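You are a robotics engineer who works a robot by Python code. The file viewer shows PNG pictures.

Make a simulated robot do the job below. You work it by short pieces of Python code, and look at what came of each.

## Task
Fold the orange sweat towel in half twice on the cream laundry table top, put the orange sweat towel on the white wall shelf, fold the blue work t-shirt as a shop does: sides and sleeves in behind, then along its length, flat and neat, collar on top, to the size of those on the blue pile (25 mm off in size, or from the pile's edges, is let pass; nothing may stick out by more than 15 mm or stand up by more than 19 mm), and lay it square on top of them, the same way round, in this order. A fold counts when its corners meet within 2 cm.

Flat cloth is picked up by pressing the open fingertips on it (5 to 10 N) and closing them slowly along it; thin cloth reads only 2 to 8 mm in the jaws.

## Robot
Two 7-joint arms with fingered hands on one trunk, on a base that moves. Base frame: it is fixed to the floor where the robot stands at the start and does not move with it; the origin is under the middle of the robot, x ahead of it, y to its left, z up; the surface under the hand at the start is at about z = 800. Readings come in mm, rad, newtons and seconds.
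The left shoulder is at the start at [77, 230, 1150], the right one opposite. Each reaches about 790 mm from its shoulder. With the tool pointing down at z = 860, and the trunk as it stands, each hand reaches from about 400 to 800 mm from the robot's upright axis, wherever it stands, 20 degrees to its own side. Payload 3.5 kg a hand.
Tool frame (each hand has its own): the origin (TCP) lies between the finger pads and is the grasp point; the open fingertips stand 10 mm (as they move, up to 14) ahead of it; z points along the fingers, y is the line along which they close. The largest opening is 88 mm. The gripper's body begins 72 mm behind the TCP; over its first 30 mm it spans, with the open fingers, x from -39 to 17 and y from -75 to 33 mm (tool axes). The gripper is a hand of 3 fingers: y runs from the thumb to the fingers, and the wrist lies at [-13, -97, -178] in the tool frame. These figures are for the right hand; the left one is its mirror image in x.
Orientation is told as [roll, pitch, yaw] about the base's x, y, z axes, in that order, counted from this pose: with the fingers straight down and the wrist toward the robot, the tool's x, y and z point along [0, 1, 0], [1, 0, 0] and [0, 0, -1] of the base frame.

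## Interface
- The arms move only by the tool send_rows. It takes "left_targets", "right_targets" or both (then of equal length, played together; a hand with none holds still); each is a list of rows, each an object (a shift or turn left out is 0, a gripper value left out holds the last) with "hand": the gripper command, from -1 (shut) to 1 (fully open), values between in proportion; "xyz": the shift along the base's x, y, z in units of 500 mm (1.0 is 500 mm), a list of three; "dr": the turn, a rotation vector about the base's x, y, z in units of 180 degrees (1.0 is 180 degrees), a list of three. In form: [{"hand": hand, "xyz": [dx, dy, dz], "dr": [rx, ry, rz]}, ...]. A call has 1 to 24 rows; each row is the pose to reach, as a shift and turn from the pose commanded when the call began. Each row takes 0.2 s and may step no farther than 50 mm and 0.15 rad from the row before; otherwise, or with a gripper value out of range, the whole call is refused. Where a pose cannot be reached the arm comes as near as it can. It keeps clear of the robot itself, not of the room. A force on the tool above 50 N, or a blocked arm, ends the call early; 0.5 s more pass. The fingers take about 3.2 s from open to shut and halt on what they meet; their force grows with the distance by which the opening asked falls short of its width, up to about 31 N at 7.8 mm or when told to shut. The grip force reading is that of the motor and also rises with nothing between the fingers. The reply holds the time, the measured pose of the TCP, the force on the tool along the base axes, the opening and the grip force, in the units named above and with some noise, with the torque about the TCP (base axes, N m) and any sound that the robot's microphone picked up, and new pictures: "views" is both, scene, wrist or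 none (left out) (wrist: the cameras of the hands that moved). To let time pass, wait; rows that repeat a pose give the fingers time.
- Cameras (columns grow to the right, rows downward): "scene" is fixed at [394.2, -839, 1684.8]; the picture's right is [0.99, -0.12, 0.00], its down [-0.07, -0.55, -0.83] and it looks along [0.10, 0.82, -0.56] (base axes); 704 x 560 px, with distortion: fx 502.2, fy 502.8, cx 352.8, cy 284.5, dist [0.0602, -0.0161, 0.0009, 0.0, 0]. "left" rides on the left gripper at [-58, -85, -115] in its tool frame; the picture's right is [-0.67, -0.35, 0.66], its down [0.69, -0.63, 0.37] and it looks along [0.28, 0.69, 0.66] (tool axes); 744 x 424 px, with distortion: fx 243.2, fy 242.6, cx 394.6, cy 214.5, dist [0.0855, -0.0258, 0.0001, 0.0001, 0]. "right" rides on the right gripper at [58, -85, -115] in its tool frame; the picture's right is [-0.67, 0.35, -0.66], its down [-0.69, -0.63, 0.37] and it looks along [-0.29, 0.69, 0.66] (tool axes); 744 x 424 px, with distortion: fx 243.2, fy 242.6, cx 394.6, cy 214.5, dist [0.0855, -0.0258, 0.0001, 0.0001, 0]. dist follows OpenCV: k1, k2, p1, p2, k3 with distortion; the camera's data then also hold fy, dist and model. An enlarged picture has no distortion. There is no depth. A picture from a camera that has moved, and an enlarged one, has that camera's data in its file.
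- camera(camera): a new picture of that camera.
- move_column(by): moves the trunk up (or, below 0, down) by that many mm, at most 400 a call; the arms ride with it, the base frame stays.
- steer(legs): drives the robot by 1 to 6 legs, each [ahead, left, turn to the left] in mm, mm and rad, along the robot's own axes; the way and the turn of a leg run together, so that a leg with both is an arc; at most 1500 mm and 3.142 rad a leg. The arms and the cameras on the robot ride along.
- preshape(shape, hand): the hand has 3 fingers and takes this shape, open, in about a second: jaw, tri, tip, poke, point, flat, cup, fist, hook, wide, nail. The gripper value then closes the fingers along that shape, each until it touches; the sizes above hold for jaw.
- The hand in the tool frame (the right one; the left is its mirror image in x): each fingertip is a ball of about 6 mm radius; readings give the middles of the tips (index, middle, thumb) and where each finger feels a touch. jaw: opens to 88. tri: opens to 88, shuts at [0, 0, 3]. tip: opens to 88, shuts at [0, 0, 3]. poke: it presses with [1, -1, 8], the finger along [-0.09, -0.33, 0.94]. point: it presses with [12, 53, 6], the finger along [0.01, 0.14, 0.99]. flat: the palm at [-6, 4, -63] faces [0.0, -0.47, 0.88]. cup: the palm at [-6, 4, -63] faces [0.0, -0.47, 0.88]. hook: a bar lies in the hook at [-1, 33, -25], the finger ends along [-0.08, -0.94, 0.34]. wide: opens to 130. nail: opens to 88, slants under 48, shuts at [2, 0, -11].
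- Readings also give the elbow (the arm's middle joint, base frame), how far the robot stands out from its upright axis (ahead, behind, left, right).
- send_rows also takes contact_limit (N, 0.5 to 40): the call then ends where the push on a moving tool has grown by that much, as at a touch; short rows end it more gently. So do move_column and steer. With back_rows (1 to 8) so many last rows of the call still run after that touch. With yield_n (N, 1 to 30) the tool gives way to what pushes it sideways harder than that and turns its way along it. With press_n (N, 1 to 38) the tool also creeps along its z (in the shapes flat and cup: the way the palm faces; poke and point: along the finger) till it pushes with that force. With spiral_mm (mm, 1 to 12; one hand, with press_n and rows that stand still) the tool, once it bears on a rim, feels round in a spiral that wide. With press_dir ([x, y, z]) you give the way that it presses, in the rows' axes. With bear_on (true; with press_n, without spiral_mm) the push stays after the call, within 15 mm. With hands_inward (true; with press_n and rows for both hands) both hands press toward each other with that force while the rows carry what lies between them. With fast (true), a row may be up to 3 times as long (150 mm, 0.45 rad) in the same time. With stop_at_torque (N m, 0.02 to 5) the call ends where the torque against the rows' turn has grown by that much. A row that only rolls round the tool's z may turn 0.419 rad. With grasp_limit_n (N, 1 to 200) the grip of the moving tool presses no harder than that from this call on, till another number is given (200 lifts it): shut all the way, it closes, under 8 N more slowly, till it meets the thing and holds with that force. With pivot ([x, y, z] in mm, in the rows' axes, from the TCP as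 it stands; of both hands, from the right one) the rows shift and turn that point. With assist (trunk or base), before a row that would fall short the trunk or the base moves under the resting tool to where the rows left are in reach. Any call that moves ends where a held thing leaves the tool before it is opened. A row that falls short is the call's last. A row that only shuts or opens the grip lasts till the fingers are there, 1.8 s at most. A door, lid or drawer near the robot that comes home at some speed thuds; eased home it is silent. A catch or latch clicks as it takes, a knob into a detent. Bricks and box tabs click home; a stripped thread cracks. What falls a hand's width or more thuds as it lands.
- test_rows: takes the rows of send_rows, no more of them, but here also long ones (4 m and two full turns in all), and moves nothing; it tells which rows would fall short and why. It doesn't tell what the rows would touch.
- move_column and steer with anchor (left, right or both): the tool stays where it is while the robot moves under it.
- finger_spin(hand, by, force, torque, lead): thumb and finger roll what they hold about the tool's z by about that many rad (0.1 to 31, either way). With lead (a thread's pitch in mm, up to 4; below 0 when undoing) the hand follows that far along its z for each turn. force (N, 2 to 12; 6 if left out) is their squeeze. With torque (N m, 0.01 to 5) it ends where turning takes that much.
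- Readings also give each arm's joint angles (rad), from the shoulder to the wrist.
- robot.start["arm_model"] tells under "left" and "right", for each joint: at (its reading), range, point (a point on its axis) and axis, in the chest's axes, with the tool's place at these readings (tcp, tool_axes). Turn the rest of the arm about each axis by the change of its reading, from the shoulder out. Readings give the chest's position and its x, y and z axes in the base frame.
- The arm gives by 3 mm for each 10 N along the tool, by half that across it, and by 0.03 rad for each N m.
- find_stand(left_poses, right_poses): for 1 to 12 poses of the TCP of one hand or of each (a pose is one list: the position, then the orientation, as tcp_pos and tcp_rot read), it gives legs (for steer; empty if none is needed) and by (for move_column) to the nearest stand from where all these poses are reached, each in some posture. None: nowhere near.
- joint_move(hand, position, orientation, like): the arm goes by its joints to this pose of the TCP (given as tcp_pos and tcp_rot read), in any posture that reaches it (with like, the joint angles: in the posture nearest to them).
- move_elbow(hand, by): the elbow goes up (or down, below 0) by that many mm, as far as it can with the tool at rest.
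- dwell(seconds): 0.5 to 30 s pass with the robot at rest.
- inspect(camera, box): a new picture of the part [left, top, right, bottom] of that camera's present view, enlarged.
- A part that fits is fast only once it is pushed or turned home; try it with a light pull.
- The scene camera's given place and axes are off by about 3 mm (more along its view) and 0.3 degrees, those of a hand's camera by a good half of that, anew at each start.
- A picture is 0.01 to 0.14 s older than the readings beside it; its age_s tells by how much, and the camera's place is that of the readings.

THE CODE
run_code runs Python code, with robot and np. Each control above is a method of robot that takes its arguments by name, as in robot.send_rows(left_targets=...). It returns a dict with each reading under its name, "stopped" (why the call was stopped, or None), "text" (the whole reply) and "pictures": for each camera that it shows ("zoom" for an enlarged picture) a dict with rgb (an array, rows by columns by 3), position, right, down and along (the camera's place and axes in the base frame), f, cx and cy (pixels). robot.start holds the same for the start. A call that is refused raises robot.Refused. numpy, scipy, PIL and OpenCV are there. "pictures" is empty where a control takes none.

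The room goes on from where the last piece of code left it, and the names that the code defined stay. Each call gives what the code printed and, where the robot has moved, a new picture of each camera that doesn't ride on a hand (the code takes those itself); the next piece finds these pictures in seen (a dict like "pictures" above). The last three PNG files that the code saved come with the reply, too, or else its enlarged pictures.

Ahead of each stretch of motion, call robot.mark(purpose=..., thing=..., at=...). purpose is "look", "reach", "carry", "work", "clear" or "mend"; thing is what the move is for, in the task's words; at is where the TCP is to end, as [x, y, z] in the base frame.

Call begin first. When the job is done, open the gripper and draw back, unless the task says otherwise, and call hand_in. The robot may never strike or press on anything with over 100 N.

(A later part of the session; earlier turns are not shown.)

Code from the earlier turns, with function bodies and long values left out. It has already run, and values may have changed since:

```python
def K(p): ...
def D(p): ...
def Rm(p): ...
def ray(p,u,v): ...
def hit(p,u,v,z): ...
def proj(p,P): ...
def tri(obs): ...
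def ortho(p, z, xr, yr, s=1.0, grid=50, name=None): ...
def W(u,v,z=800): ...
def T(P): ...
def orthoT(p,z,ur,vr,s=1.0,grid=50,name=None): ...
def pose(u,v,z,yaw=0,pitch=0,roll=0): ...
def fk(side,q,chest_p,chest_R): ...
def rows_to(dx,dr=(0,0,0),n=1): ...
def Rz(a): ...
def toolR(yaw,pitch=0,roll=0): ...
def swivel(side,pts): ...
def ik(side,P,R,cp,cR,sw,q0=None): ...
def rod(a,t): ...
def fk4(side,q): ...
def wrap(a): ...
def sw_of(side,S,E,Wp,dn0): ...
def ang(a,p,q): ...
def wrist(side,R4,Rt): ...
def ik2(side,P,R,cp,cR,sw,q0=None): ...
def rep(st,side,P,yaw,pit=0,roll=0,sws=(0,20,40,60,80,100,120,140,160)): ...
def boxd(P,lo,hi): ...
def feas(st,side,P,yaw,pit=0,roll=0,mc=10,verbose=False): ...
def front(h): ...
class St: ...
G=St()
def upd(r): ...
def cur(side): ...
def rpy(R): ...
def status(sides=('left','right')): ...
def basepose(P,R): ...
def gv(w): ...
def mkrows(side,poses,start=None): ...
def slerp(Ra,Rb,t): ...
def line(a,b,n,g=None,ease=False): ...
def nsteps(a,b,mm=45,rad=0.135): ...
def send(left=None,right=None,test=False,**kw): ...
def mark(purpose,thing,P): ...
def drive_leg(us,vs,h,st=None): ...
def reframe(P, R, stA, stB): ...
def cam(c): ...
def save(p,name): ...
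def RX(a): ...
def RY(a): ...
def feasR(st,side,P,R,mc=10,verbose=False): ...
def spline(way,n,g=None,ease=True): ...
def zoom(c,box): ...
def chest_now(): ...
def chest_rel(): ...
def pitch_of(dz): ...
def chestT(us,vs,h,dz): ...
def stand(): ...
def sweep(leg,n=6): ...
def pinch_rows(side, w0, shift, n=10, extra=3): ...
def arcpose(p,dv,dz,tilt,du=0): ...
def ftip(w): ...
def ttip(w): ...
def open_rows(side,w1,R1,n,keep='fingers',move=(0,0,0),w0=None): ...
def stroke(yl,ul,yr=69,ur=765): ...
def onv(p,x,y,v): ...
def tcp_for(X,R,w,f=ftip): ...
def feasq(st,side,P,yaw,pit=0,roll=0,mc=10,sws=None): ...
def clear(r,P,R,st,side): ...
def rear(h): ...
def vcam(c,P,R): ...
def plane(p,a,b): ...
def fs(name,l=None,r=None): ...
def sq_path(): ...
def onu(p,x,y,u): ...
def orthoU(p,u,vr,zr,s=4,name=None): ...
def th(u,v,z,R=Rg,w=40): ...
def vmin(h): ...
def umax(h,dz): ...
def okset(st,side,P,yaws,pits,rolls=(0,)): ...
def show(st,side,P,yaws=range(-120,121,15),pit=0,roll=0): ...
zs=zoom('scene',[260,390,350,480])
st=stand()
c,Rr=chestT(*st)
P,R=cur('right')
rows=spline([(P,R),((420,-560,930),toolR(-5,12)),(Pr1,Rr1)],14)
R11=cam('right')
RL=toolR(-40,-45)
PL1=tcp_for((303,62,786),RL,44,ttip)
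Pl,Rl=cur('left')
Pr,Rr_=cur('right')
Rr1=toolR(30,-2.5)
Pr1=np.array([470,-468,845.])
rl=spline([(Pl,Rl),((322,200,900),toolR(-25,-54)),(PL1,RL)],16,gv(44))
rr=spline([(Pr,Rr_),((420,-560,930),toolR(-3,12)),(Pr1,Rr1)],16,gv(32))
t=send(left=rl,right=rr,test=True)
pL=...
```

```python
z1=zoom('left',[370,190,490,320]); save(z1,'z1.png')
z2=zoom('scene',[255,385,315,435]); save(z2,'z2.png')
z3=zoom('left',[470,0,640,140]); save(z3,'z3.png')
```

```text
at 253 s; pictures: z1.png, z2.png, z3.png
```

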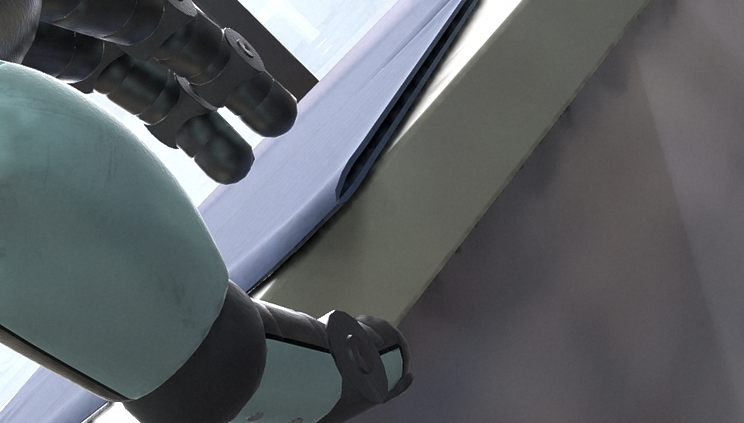

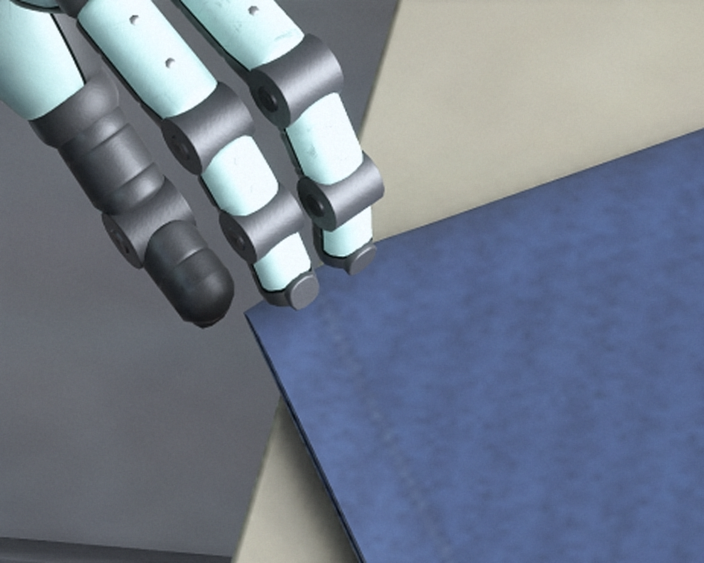

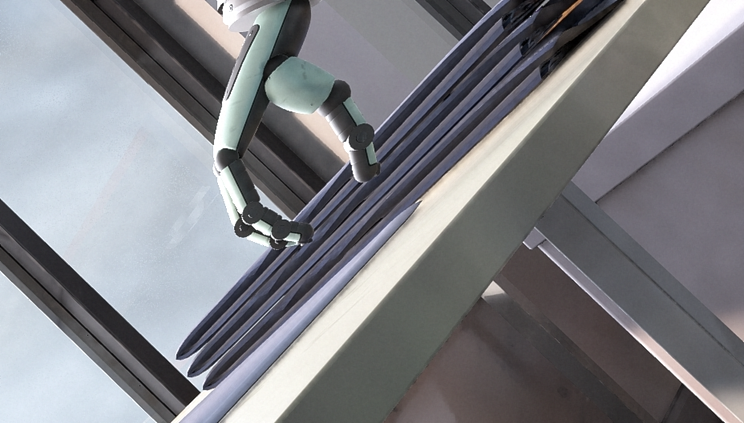

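```python
r=tri([(z1,339,201),(z2,245,314)]); print('tip',np.round(T(r[0]),1),r[1])
r=tri([(z1,385,345),(z2,203,296)]); print('thumb',np.round(T(r[0]),1),r[1])
r=tri([(z1,268,107),(z2,285,284)]); print('finger',np.round(T(r[0]),1),r[1])
P,R=cur('left'); print([np.round(P+R@np.array(x),1) for x in G.last['left_fingertips']])
for px in ((255,298),(392,152),(520,2)): print('top edge',np.round(onu(z1,*px,331),1),np.round(onu(z1,*px,328),1))
for px in ((400,325),(650,5)): print('low edge',np.round(onu(z1,*px,331),1))
# pile's far end, seen from the side
for px in ((180,357),(190,377),(206,388)): print('pile end',np.round(onv(z3,*px,-560),1))
```

```text
tip [316.5  40.2 803.5] [0.1, 0.1]
thumb [301.2  59.1 785.1] [0.9, 0.9]
finger [329.   30.7 825.3] [0.8, 0.8]
[array([331.8,  31.1, 824.4]), array([341.2,  42.3, 823.7]), array([304.1,  61.7, 785.3])]
top edge [331.   61.7 800.9] [328.   62.3 801.4]
top edge [331.   17.4 799.4] [328.   18.9 799.9]
top edge [331.  -36.7 799.8] [328.  -34.2 800.3]
low edge [331.   44.3 774.8]
low edge [331.  -65.6 773.8]
pile end [ 700.5 -560.   846.9]
pile end [ 708.7 -560.   826.4]
pile end [ 705.1 -560.   807.8]
at 253 s; pictures: none, as the robot has not moved
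```

```python
Pp=np.array([469.3,-473,815.5])
mark('reach','blue work t-shirt',Pp)
upd(robot.move_elbow(hand='right',by=-200)); status(['right'])
P,R=cur('right')
send(right=line((P,R),(Pp,Rr1),3,gv(32))); status(['right'])
P,R=cur('right')
rows=[(P,R,gv(32))]*3+pinch_rows('right',32,14,n=8,extra=3)
send(right=rows,press_n=6); status(['right'])
print(G.last['right_fingertips'])
z1=zoom('right',[300,170,480,330]); save(z1,'z1.png')
z3=zoom('left',[500,40,590,120]); save(z3,'z3.png')
```

```text
t 253.5 stopped None stand [  32.8 -212.6    2.4    5. ]
  right [ 471.3 -467.7  843.8] rpy [-0.4 -2.3 29.9] F [ 0.9 -1.6  1.5] w 32.7 gf 0.0 el [ 257. -676. 1231.] q [-1.14  2.34  0.72  2.13  0.42 -0.37  1.67]
t 254.5 stopped None stand [  32.8 -212.6    2.4    5. ]
  right [ 469.3 -473.2  815.3] rpy [ 0.1 -2.4 29.8] F [-0.  -3.1 -0.3] w 32.7 gf 0.1 el [ 274. -663. 1224.] q [-1.18  2.42  0.64  2.08  0.02 -0.37  2.07]
t 257.6 stopped None stand [  32.8 -212.6    2.4    5. ]
  right [ 481.5 -465.8  810.7] rpy [ 0.  -2.6 29.9] F [ 0.  -4.2  6.8] w 6.3 gf 31.1 el [ 292. -646. 1226.] q [-1.16  2.5   0.61  2.04 -0.1  -0.37  2.25]
[[5.5, 8.5, 2.5], [-4.7, 6.7, 3.2], [3.2, -2.9, -0.5]]
at 258 s; pictures: scene, z1.png, z3.png
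```

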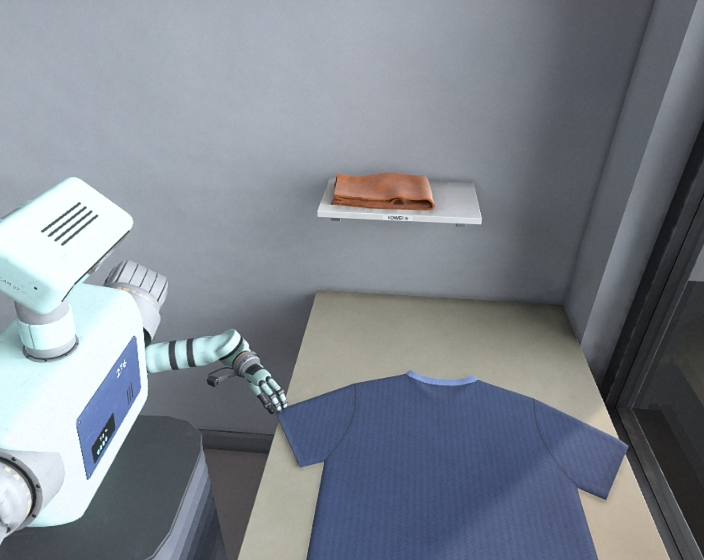

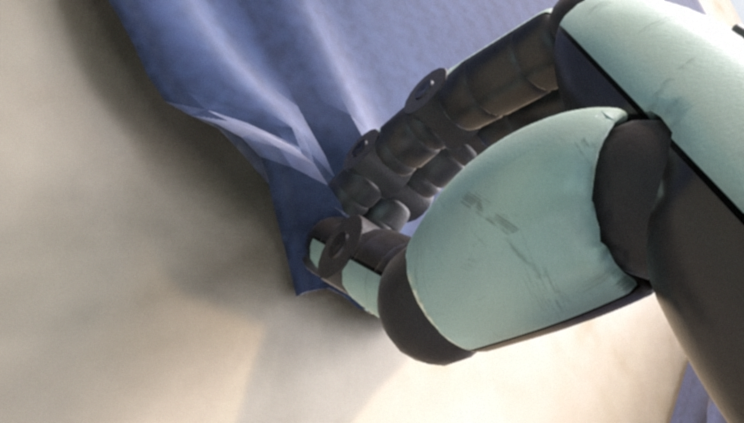

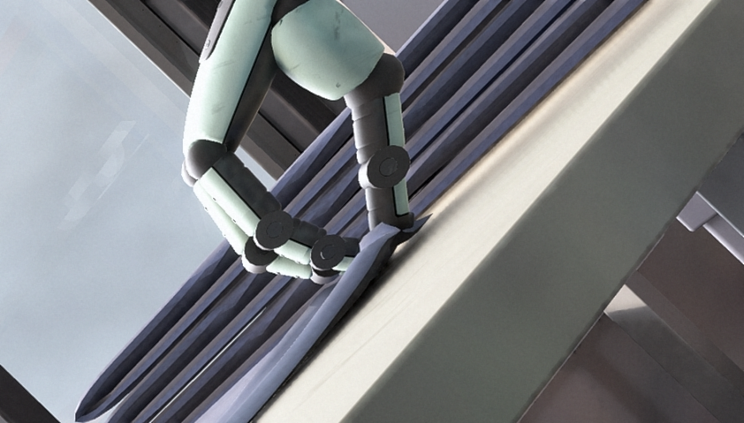

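```python
z1=zoom('right',[335,205,425,300]); save(z1,'z1.png')
z3=zoom('left',[528,68,562,98]); save(z3,'z3.png')
print(G.r['text'].split('right_tcp_pos')[1][:700])
P,R=cur('right')
rows=spline([(P,R),((440,-466,815),R),((510,-466,890),toolR(25,0)),((590,-466,818),toolR(20,12))],14)
t=send(right=rows,test=True)
z2=zoom('left',[370,190,490,320]); r=tri([(z2,339,201),(zoom('scene',[255,385,315,435]),245,314)]); save(z2,'z2.png')
```

```text
: [364.4, -562.2, 810.7]
right_tcp_rot: [0.0, -0.045, 0.295]
right_force: [-0.9, -4.1, 6.8]
right_mean force: [-1.38, -3.86, 6.59]
right_torque: [0.2, -0.06, 0.22]
right_grip_width: 6.3
right_gripper_force: 31.1
right_shape: jaw
right_fingertips: [[5.5, 8.5, 2.5], [-4.7, 6.7, 3.2], [3.2, -2.9, -0.5]]
right_joint angles: [-1.164, 2.498, 0.609, 2.037, -0.096, -0.37, 2.246]
right_elbow: [139.0, -695.0, 1226.0]
right joints allow a turn about the tool's z of: [0.349, 0.0]
trunk travel left (down, up): [-206.0, 249.0]
robot x, y, heading: [-15.9, -214.5, -0.185]
stands out: [480.0, 260.0, 440.0, 520.0]
chest position: [3.5, -216.4, 1128.2]
chest axes: [[0.9687, -0.1864, -0.1638], [0.189, 0.982, 0
right hand would fall short: row 12, 13, 14 (row 12: joint 1, 2 at its end (1 is at the shoulder); short by 13.0 mm and 0.017 rad; another posture of the arm reaches the last pose; with assist the robot looks for a place from which the rows are in reach)
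at 258 s; pictures: scene, z1.png, z3.png, z2.png
```

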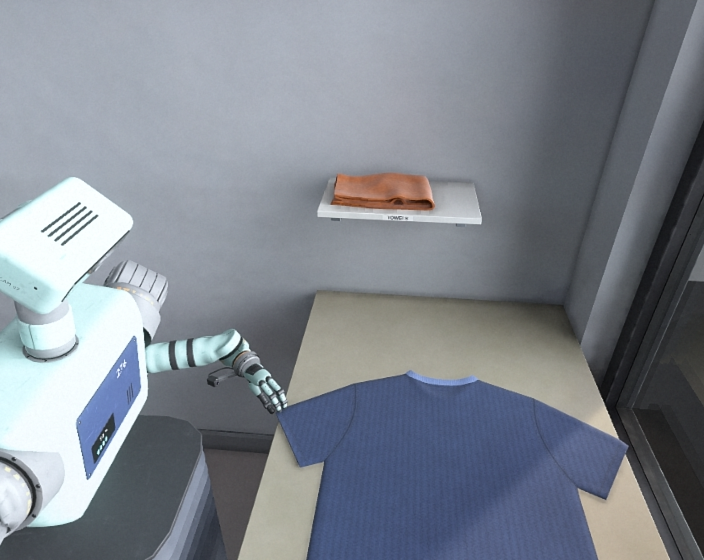

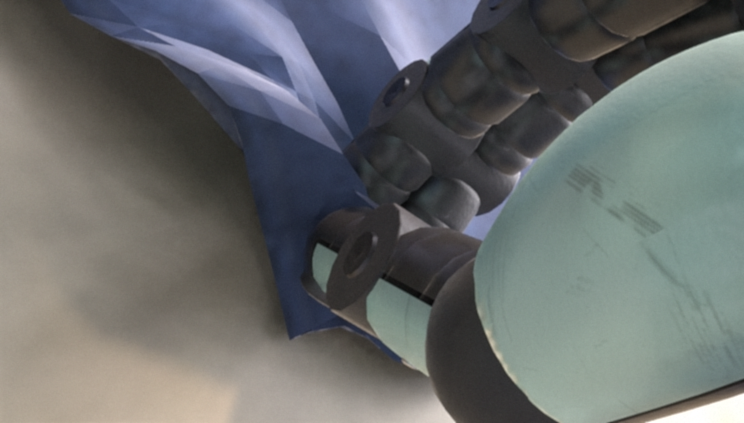

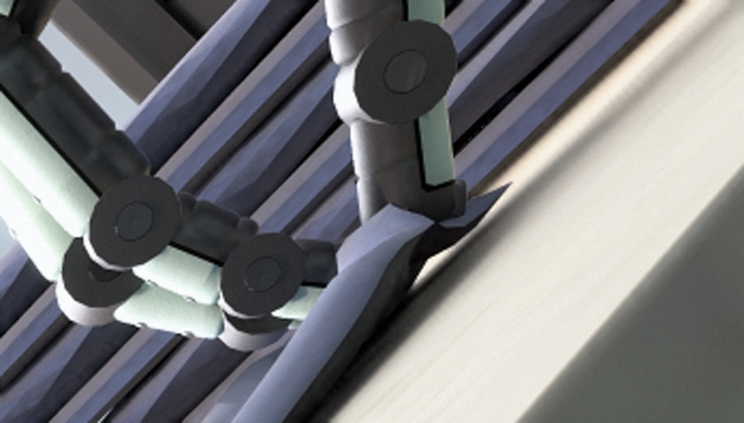

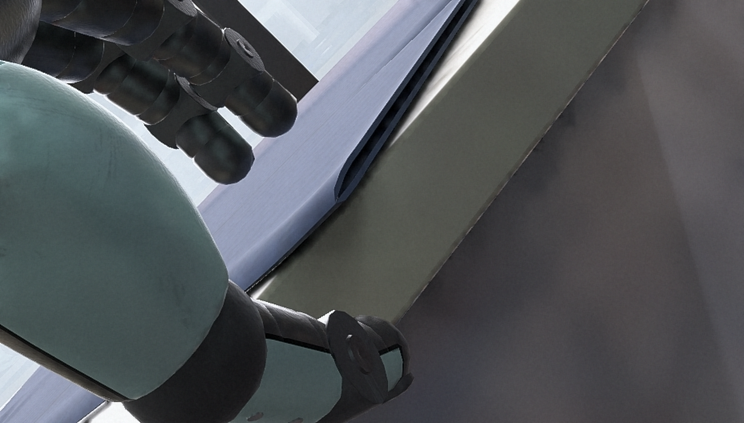

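```python
P,R=cur('right')
mark('work','blue work t-shirt',P+np.array([0,0,20]))
send(right=line((P,R),(P+np.array([-3,0,20]),R),3,-1)); status(['right']); print(G.last['right_fingertips'])
z1=zoom('right',[300,170,480,330]); save(z1,'z1.png')
z3=zoom('left',[515,52,570,100]); save(z3,'z3.png')
```

```text
t 258.6 stopped None stand [  32.8 -212.6    2.4    5. ]
  right [ 478.1 -466.   829. ] rpy [ 0.  -2.5 29.8] F [ 0.7 -1.3 -1. ] w 5.1 gf 31.2 el [ 284. -647. 1243.] q [-1.05  2.48  0.54  2.09 -0.04 -0.35  2.21]
[[6.1, 9.1, 3.3], [-4.7, 6.7, 3.2], [2.6, -3.1, -0.4]]
at 259 s; pictures: scene, z1.png, z3.png
```

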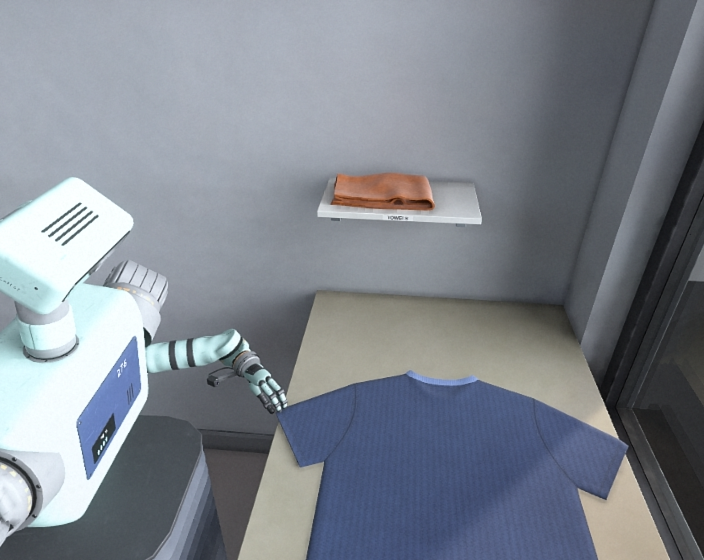

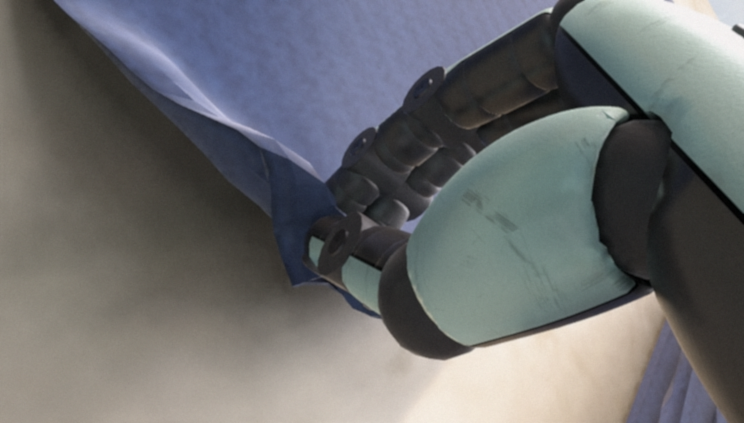

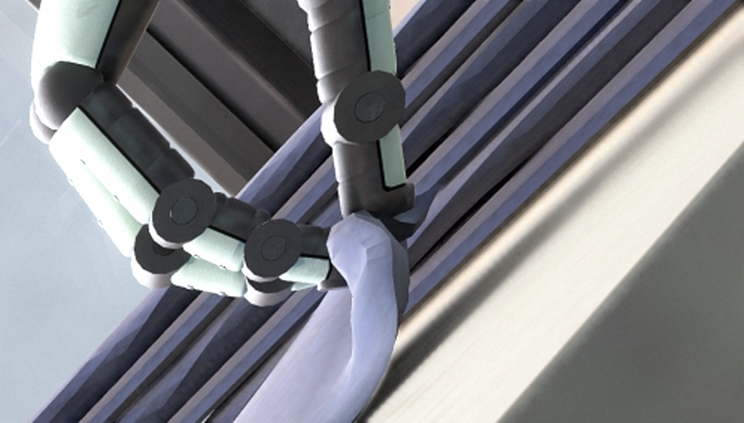

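```python
Pl,Rl=cur('left'); Pr,Rr_=cur('right')
Pa=tcp_for((344,37,816),RL,44); Pb=tcp_for((344,37,809.3),RL,44); Pc=tcp_for((328,37.5,809.3),RL,44)
mark('reach','blue work t-shirt',Pc)
rl=[(Pa,RL,gv(44)),(Pb,RL,gv(44)),(Pb,RL,gv(44))]+line((Pb,RL),(Pc,RL),4,gv(44))
rr=[(Pr,Rr_,-1)]*3+line((Pr,Rr_),(Pr+np.array([-16,0,-6]),Rr_),4,-1)
send(left=rl,right=rr); status(['left','right'])
z1=zoom('left',[370,190,490,320]); save(z1,'z1.png')
z2=zoom('scene',[255,385,315,435]); save(z2,'z2.png')
```

```text
t 260.4 stopped None stand [  32.8 -212.6    2.4    5. ]
  left [311.1  52.2 791.2] rpy [  0.  -44.6 -40. ] F [ 2.4 -1.4  1. ] w 43.8 gf 0.0 el [-99.  89. 884.] q [-0.52  0.22  0.3   2.15  2.15 -1.19 -1.18]
  right [ 462.5 -466.2  823.1] rpy [ 0.  -2.5 29.9] F [ 0.9 -2.   0.3] w 5.1 gf 31.7 el [ 281. -651. 1240.] q [-1.06  2.46  0.52  2.14 -0.08 -0.41  2.25]
at 260 s; pictures: scene, z1.png, z2.png
```

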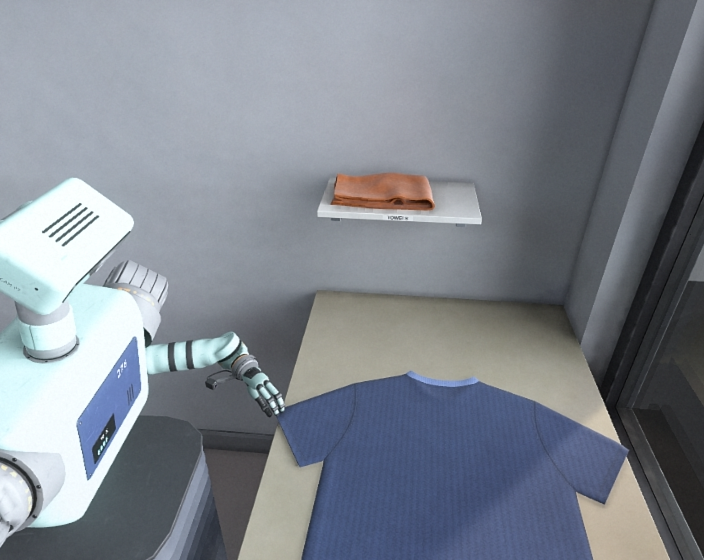

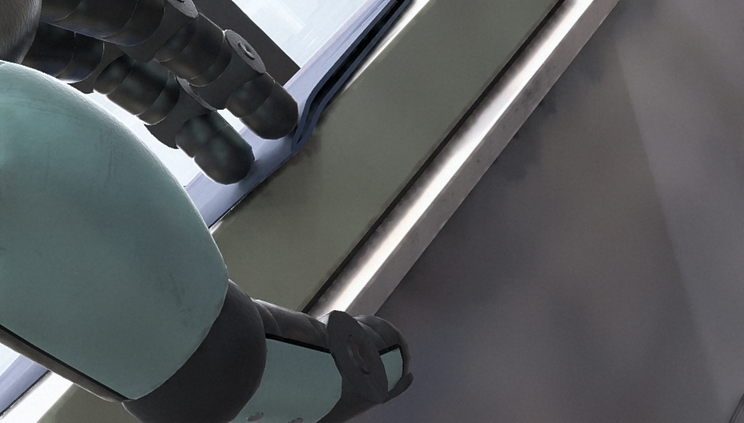

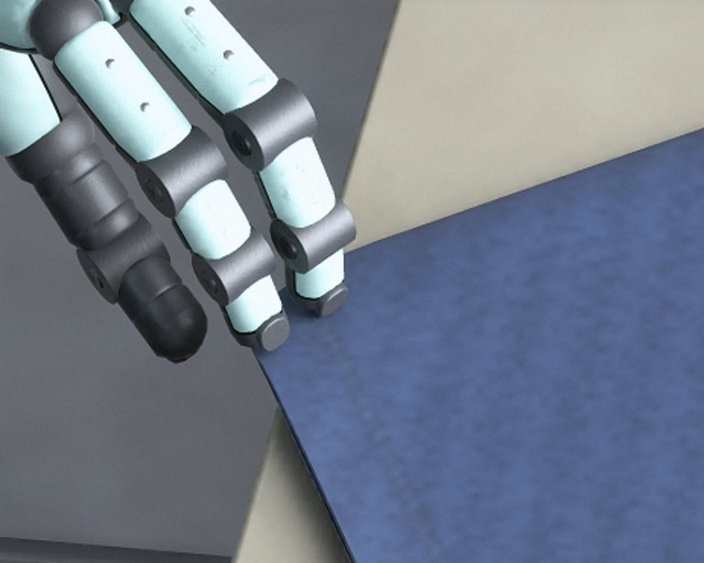

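```python
Pl,Rl=cur('left')
Pa=tcp_for((338,38,814),RL,44); Pb=tcp_for((346,38,809),RL,44)
mark('mend','blue work t-shirt',Pc)
send(left=[(Pa,RL,gv(44)),(Pb,RL,gv(44))])
Pl,Rl=cur('left')
rows=[(Pl,RL)]*3+line((Pl,RL),(Pl+np.array([-13,0,0]),RL),4)
send(left=rows,press_n=4,press_dir=[0,0,-1]); status(['left'])
Pl,Rl=cur('left'); print([np.round(Pl+Rl@np.array(x),1) for x in G.last['left_fingertips']])
z1=zoom('left',[370,190,490,320]); save(z1,'z1.png')
z2=zoom('scene',[255,385,315,435]); save(z2,'z2.png')
```

```text
t 263.2 stopped None stand [  32.8 -212.6    2.4    5. ]
  left [315.8  52.3 789.3] rpy [  0.4 -44.9 -40.3] F [ 1.7 -0.7  2.7] w 44.1 gf 0.1 el [-94.  89. 881.] q [-0.51  0.22  0.3   2.13  2.15 -1.18 -1.19]
[array([330.7,  33.4, 807.6]), array([340.2,  44.1, 807.1]), array([301.4,  64.7, 768.5])]
at 263 s; pictures: scene, z1.png, z2.png
```

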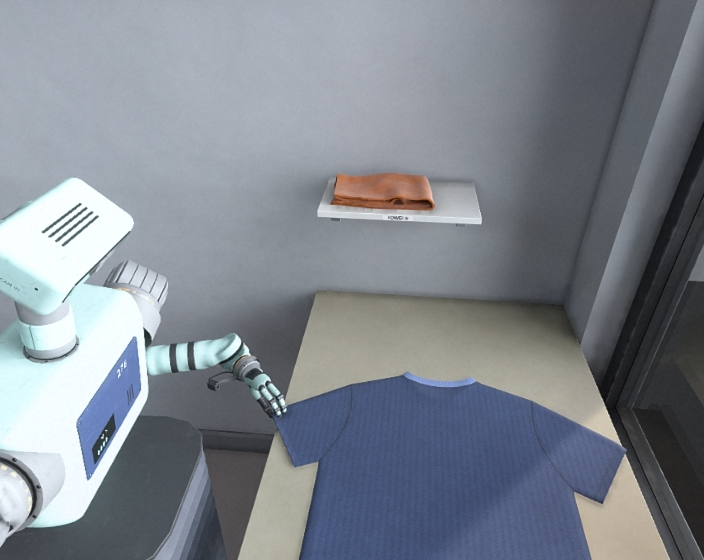

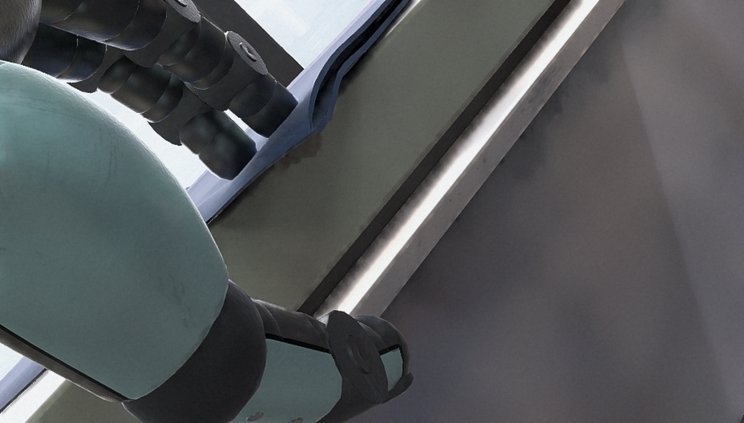

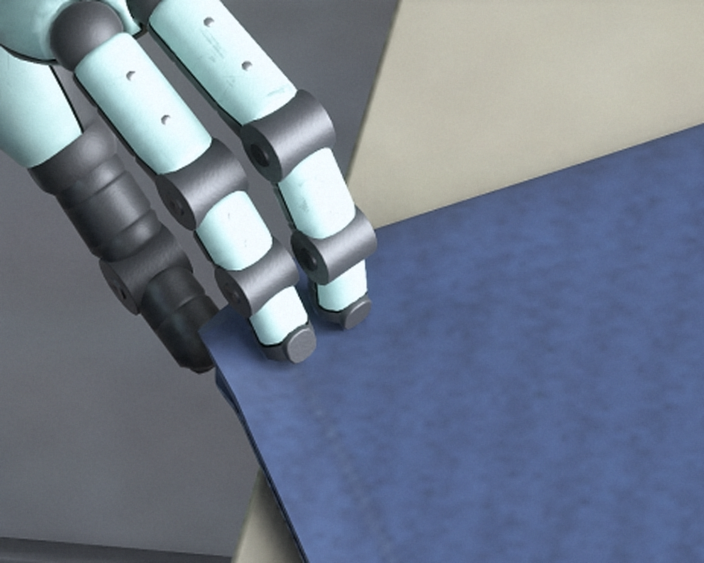

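```python
rows=open_rows('left',2,RL,9,keep='fingers',move=(-7,-2,2),w0=44)
Pe=rows[-1][0]
rows+=[(Pe,RL,-1)]*3
mark('reach','blue work t-shirt',Pe)
send(left=rows); status(['left']); print(G.last['left_fingertips'])
z1=zoom('left',[350,170,490,320]); save(z1,'z1.png')
z2=zoom('scene',[255,385,315,435]); save(z2,'z2.png')
pS=cam('scene'); orthoT(pS,803,(280,1120),(-300,300),1.2,name='o.png')
```

```text
t 266.7 stopped None stand [  32.8 -212.6    2.4    5. ]
  left [320.2  40.3 805.2] rpy [  0.  -45.1 -40.1] F [1.8 0.5 0.5] w 0.3 gf 30.8 el [-96.  90. 882.] q [-0.51  0.22  0.28  2.2   2.1  -1.14 -1.13]
[[-3.6, -6.1, -1.9], [12.6, 7.3, 3.0], [2.3, 5.6, -2.9]]
at 267 s; pictures: scene, z1.png, z2.png, o.png
```

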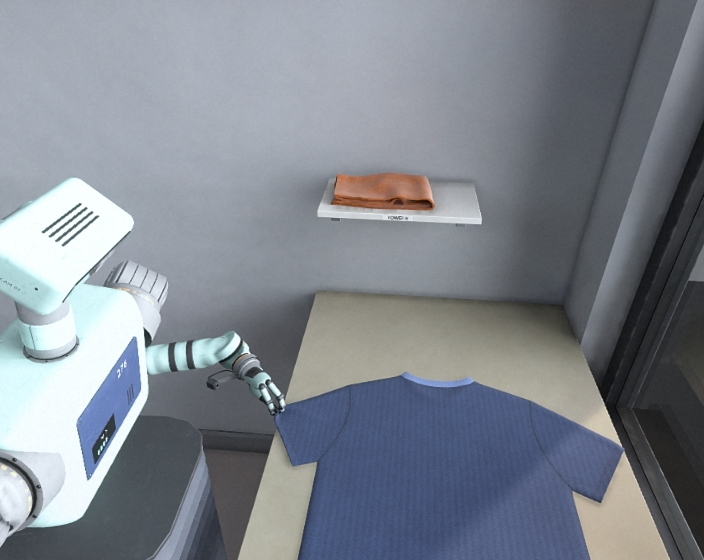

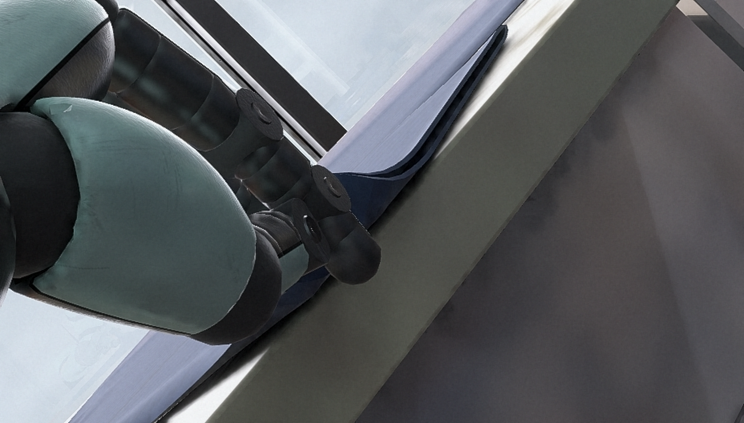

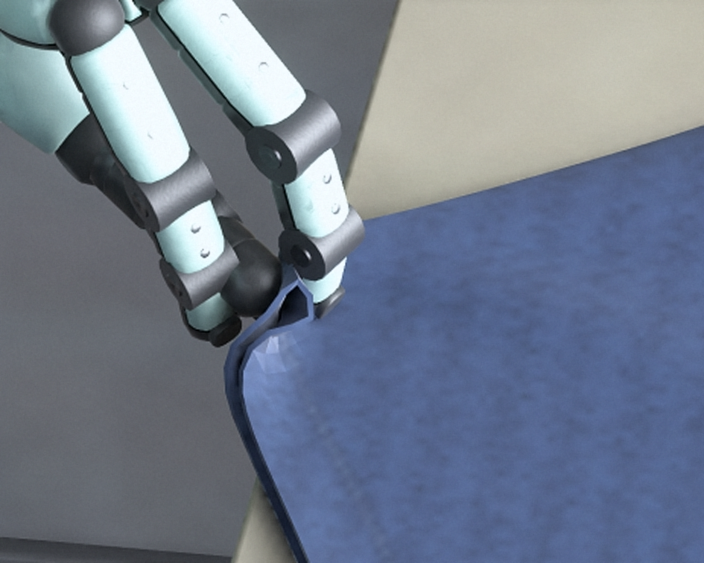

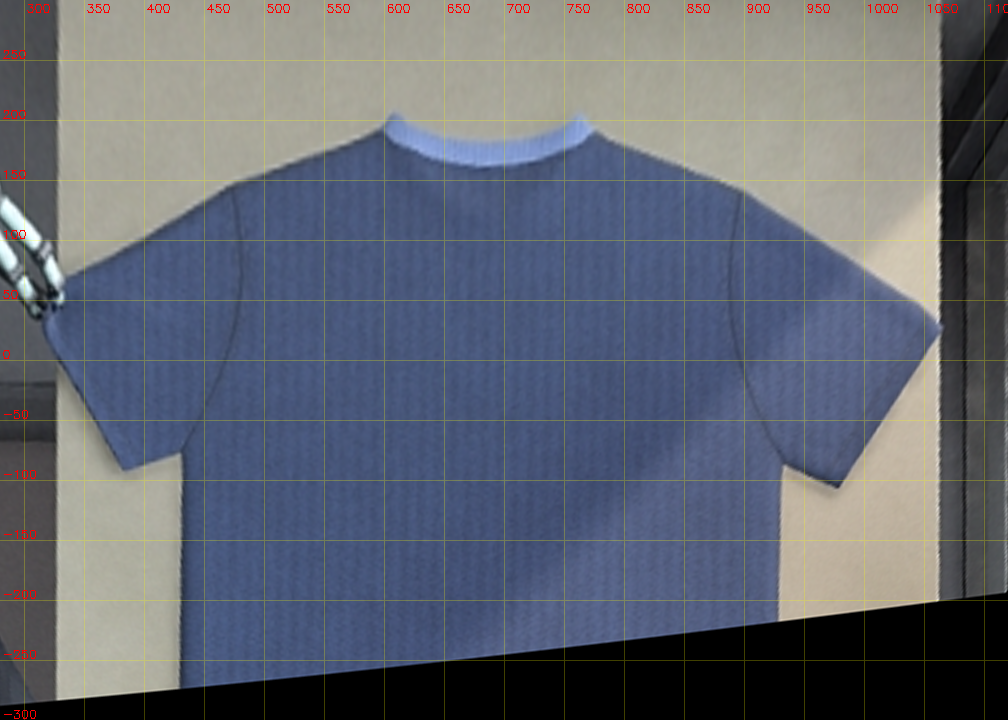

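```python
Pl,Rl=cur('left'); Pr,Rr_=cur('right')
d=np.array([-52,22,0.])
rl=line((Pl,Rl),(Pl+d+np.array([0,0,8]),Rl),8,-1,ease=True); rr=line((Pr,Rr_),(Pr+d,Rr_),8,-1,ease=True)
t=send(left=rl,right=rr,test=True)
if 'every row' in t['text']:
    mark('work','blue work t-shirt',rl[-1][0])
    send(left=rl,right=rr); status(['left','right']); print(G.last['left_fingertips'])
    z2=zoom('scene',[225,370,315,445]); save(z2,'z2.png')
    pS=cam('scene'); orthoT(pS,803,(230,1070),(-300,300),1.2,name='o.png')
    pR=cam('right'); save(pR,'r.png')
```

```text
every row is in reach
t 268.9 stopped None stand [  32.8 -212.6    2.4    5. ]
  left [267.9  62.4 813.2] rpy [ -0.1 -45.1 -40. ] F [ 1.  -0.9  0.3] w 0.0 gf 31.0 el [-135.   87.  914.] q [-0.67  0.23  0.36  2.22  2.29 -1.23 -1.22]
  right [ 410.9 -443.9  822.3] rpy [ 0.  -2.5 29.8] F [ 1.7 -2.3 -0.5] w 5.1 gf 31.3 el [ 277. -654. 1239.] q [-1.06  2.45  0.5   2.33  0.01 -0.63  2.25]
[[-3.6, -6.1, -1.9], [12.6, 7.3, 3.0], [2.1, 6.7, -3.0]]
at 269 s; pictures: scene, z2.png, o.png, r.png
```

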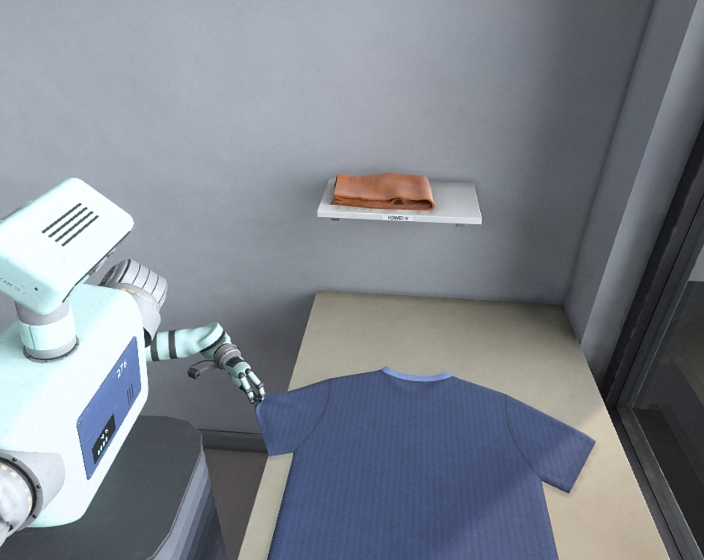

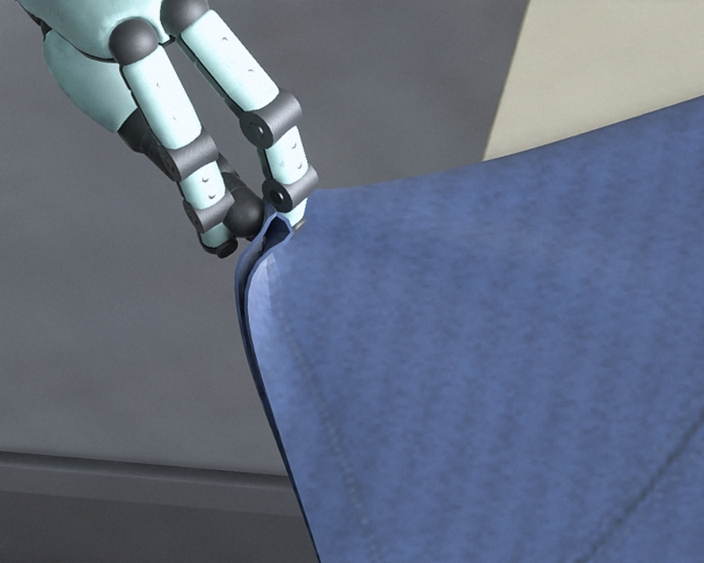

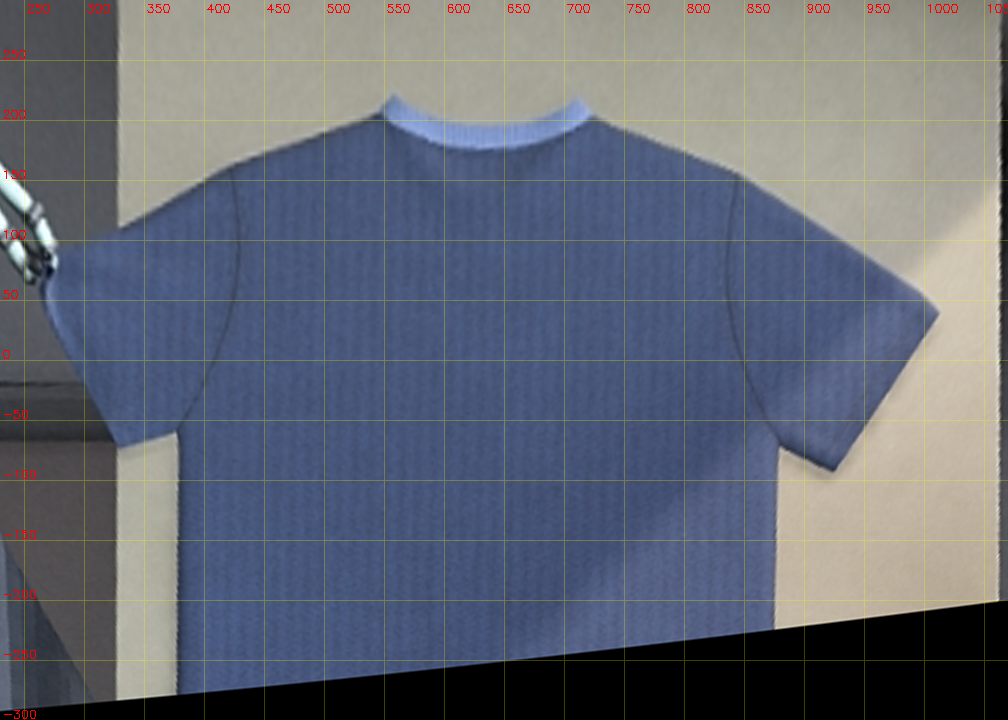

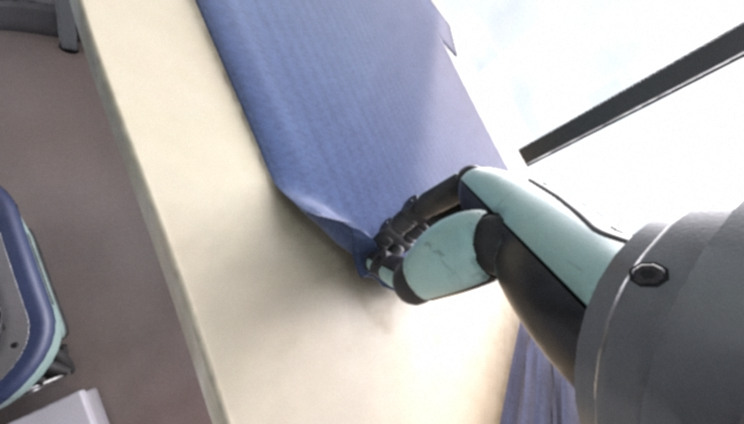

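```python
Pl,Rl=cur('left'); Pr,Rr_=cur('right')
PlE=np.array([706,53,824.]); PrE=np.array([540,-447,822.])
def fold1(s):
    b=np.sin(np.pi*s)**1.15
    pl=Pl+(PlE-Pl)*s+np.array([0,0,190*b]); pr=Pr+(PrE-Pr)*s+np.array([0,0,48*b])
    yaw=np.interp(s,[0,0.25,0.6,1],[-40,-48,-32,-22]); pit=np.interp(s,[0,0.5,1],[-45,-18,3])
    return (pl,toolR(yaw,pit),-1),(pr,toolR(30-6*s,-2.5+14*s),-1)
ss=[0.9*(0.6*t+0.4*(3*t*t-2*t**3)) for t in np.arange(1,23)/22]
rl=[fold1(s)[0] for s in ss]; rr=[fold1(s)[1] for s in ss]
t=send(left=rl+[fold1(0.95)[0],fold1(1)[0]],right=rr+[fold1(0.95)[1],fold1(1)[1]],test=True)
if 'every row' in t['text']:
    mark('work','blue work t-shirt',PlE)
    send(left=rl,right=rr); status(['left','right'])
    pS=cam('scene'); orthoT(pS,806,(380,1030),(-300,260),1.5,name='o.png')
    pR=cam('right'); save(pR,'r.png'); pL=cam('left'); save(pL,'l.png')
```

```text
right hand would fall short: row 21, 22, 23, 24 (row 21: joint 1, 2 at its end (1 is at the shoulder); short by 5.0 mm and 0.0 rad; another posture of the arm reaches the last pose; with assist the robot looks for a place from which the rows are in reach)
at 269 s; pictures: scene
```

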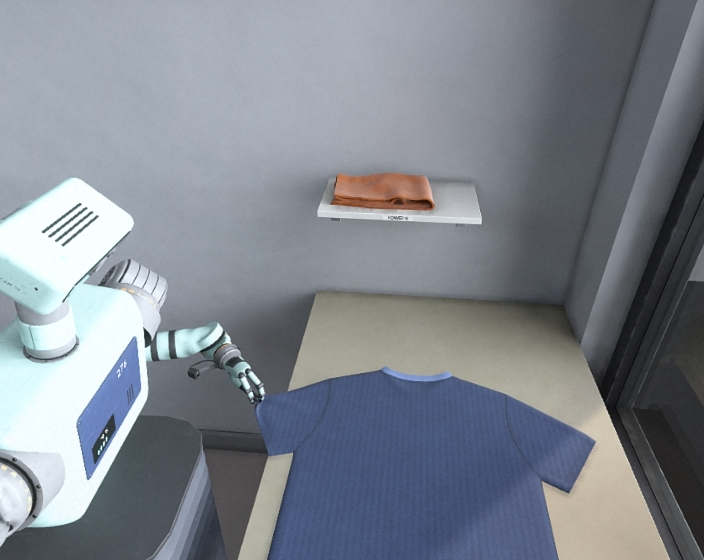

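```python
def fold1(s):
    b=np.sin(np.pi*s)**1.15
    pl=Pl+(PlE-Pl)*s+np.array([0,0,190*b]); pr=Pr+(PrE-Pr)*s+np.array([0,0,48*b])
    yaw=np.interp(s,[0,0.25,0.6,1],[-40,-48,-32,-22]); pit=np.interp(s,[0,0.5,1],[-45,-18,3])
    return (pl,toolR(yaw,pit),-1),(pr,toolR(30-10*s,-2.5-1*s),-1)
rl=[fold1(s)[0] for s in ss]; rr=[fold1(s)[1] for s in ss]
e=fold1(1)
t=send(left=rl+[e[0],e[0]],right=rr+[e[1],(e[1][0]+np.array([20,0,0]),e[1][1],-1)],test=True)
if 'every row' in t['text']:
    mark('work','blue work t-shirt',PlE)
    send(left=rl,right=rr); status(['left','right'])
    pS=cam('scene'); orthoT(pS,806,(380,1030),(-300,260),1.5,name='o.png')
    pR=cam('right'); save(pR,'r.png'); pL=cam('left'); save(pL,'l.png')
```

```text
right hand would fall short: row 23, 24 (row 23: joint 1, 2 at its end (1 is at the shoulder); short by 15.0 mm and 0.017 rad; another posture of the arm reaches the last pose; with assist the robot looks for a place from which the rows are in reach)
at 269 s; pictures: scene
```

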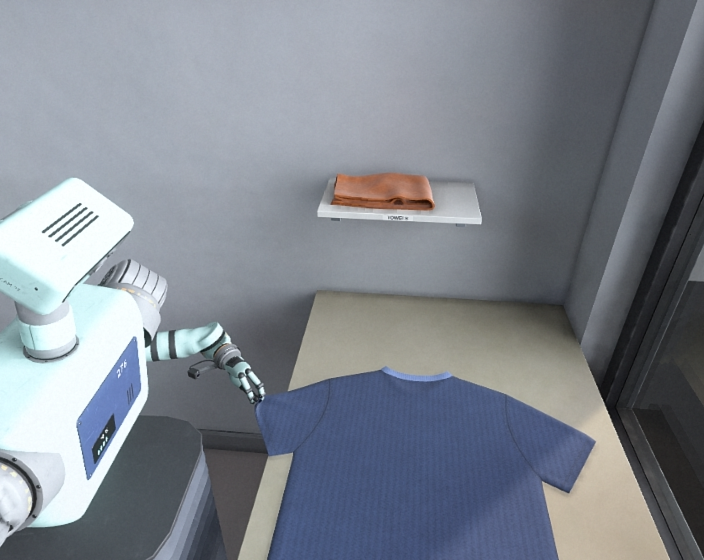

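```python
for yaw in (30,45,60):
  for pit in (-15,-3,10):
    rr=line((Pr,Rr_),(PrE,toolR(yaw,pit)),8,-1); rr+= [(PrE+np.array([k*10,0,-4]),toolR(yaw,pit),-1) for k in range(1,6)]
    print(yaw,pit,end=' '); t=robot.test_rows(right_targets=mkrows('right',rr)); print(t['text'].split('\n')[0][:70])
```

```text
30 -15 right hand would fall short: row 7, 8, 9, 10, 11, 12, 13 (row 7: joint
30 -3 right hand would fall short: row 7, 8, 9, 10, 11, 12, 13 (row 7: joint
30 10 right hand would fall short: row 6, 7, 8, 9, 10, 11, 12, 13 (row 6: jo
45 -15 right hand would fall short: row 7, 8, 9, 10, 11, 12, 13 (row 7: joint
45 -3 right hand would fall short: row 7, 8, 9, 10, 11, 12, 13 (row 7: joint
45 10 right hand would fall short: row 6, 7, 8, 9, 10, 11, 12, 13 (row 6: jo
60 -15 right hand would fall short: row 5, 6, 7, 8, 9, 10, 11, 12, 13 (row 5:
60 -3 right hand would fall short: row 6, 7, 8, 9, 10, 11, 12, 13 (row 6: jo
60 10 right hand would fall short: row 5, 6, 7, 8, 9, 10, 11, 12, 13 (row 5:
at 269 s; pictures: scene
```

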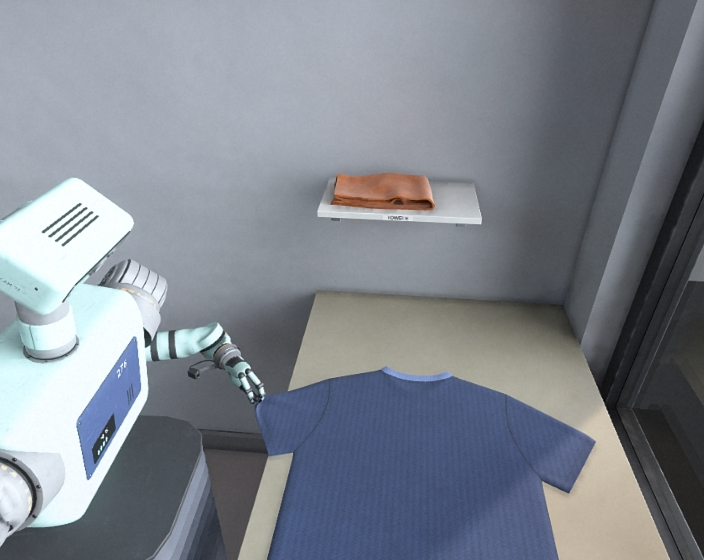

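```python
Pl,Rl=cur('left'); Pr,Rr_=cur('right')
PlA=np.array([452,58,995.]); PrA=np.array([447,-445,856.])
rl=spline([(Pl,Rl),((345,60,905),toolR(-47,-35)),(PlA,toolR(-40,-20))],11,-1)
rr=[(Pr+(PrA-Pr)*np.array([t,t,np.sin(t*np.pi/2)]),toolR(30,-2.5+5*t),-1) for t in [(p[0][0]-Pl[0])/(PlA[0]-Pl[0]) for p in rl]]
t=send(left=rl,right=rr,test=True)
if 'every row' in t['text']:
    mark('work','blue work t-shirt',PlE)
    send(left=rl,right=rr); status(['left','right'])
    if not G.r['stopped']:
        st=stand(); leg=drive_leg(st[0]+70,st[1]-1,st[2])
        r=upd(robot.steer(legs=[leg])); print(r['stopped']); status(['left','right'])
    pR=cam('right'); save(pR,'r.png'); pL=cam('left'); save(pL,'l.png')
    z2=zoom('scene',[250,280,520,560]); save(z2,'z2.png')
```

```text
every row is in reach
t 271.7 stopped None stand [  32.8 -212.6    2.4    5. ]
  left [452.5  58.4 995. ] rpy [ -0.1 -20.1 -39.9] F [-0.7  0.8  0.7] w 0.0 gf 30.7 el [ 118.  319. 1032.] q [ 0.18  1.25  0.2   2.32  1.74 -1.1   0.31]
  right [ 446.8 -444.6  856.8] rpy [ 0.2  2.3 30.4] F [-0.2 -2.   0.1] w 5.1 gf 30.8 el [ 276. -633. 1276.] q [-0.83  2.5   0.43  2.25  0.35 -0.37  1.95]
None
t 273.3 stopped None stand [ 101.4 -213.4    2.2    5. ]
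  left [523.1  58.  994.7] rpy [  0.1 -19.8 -39.9] F [ 0.4 -0.   0.9] w 0.0 gf 31.0 el [ 189.  318. 1034.] q [ 0.18  1.26  0.19  2.32  1.74 -1.1   0.31]
  right [ 516.6 -445.4  856.6] rpy [ 0.2  2.5 30.4] F [-0.  -1.1 -0.2] w 5.1 gf 30.9 el [ 345. -634. 1277.] q [-0.82  2.51  0.43  2.25  0.35 -0.37  1.95]
at 274 s; pictures: scene, r.png, l.png, z2.png
```

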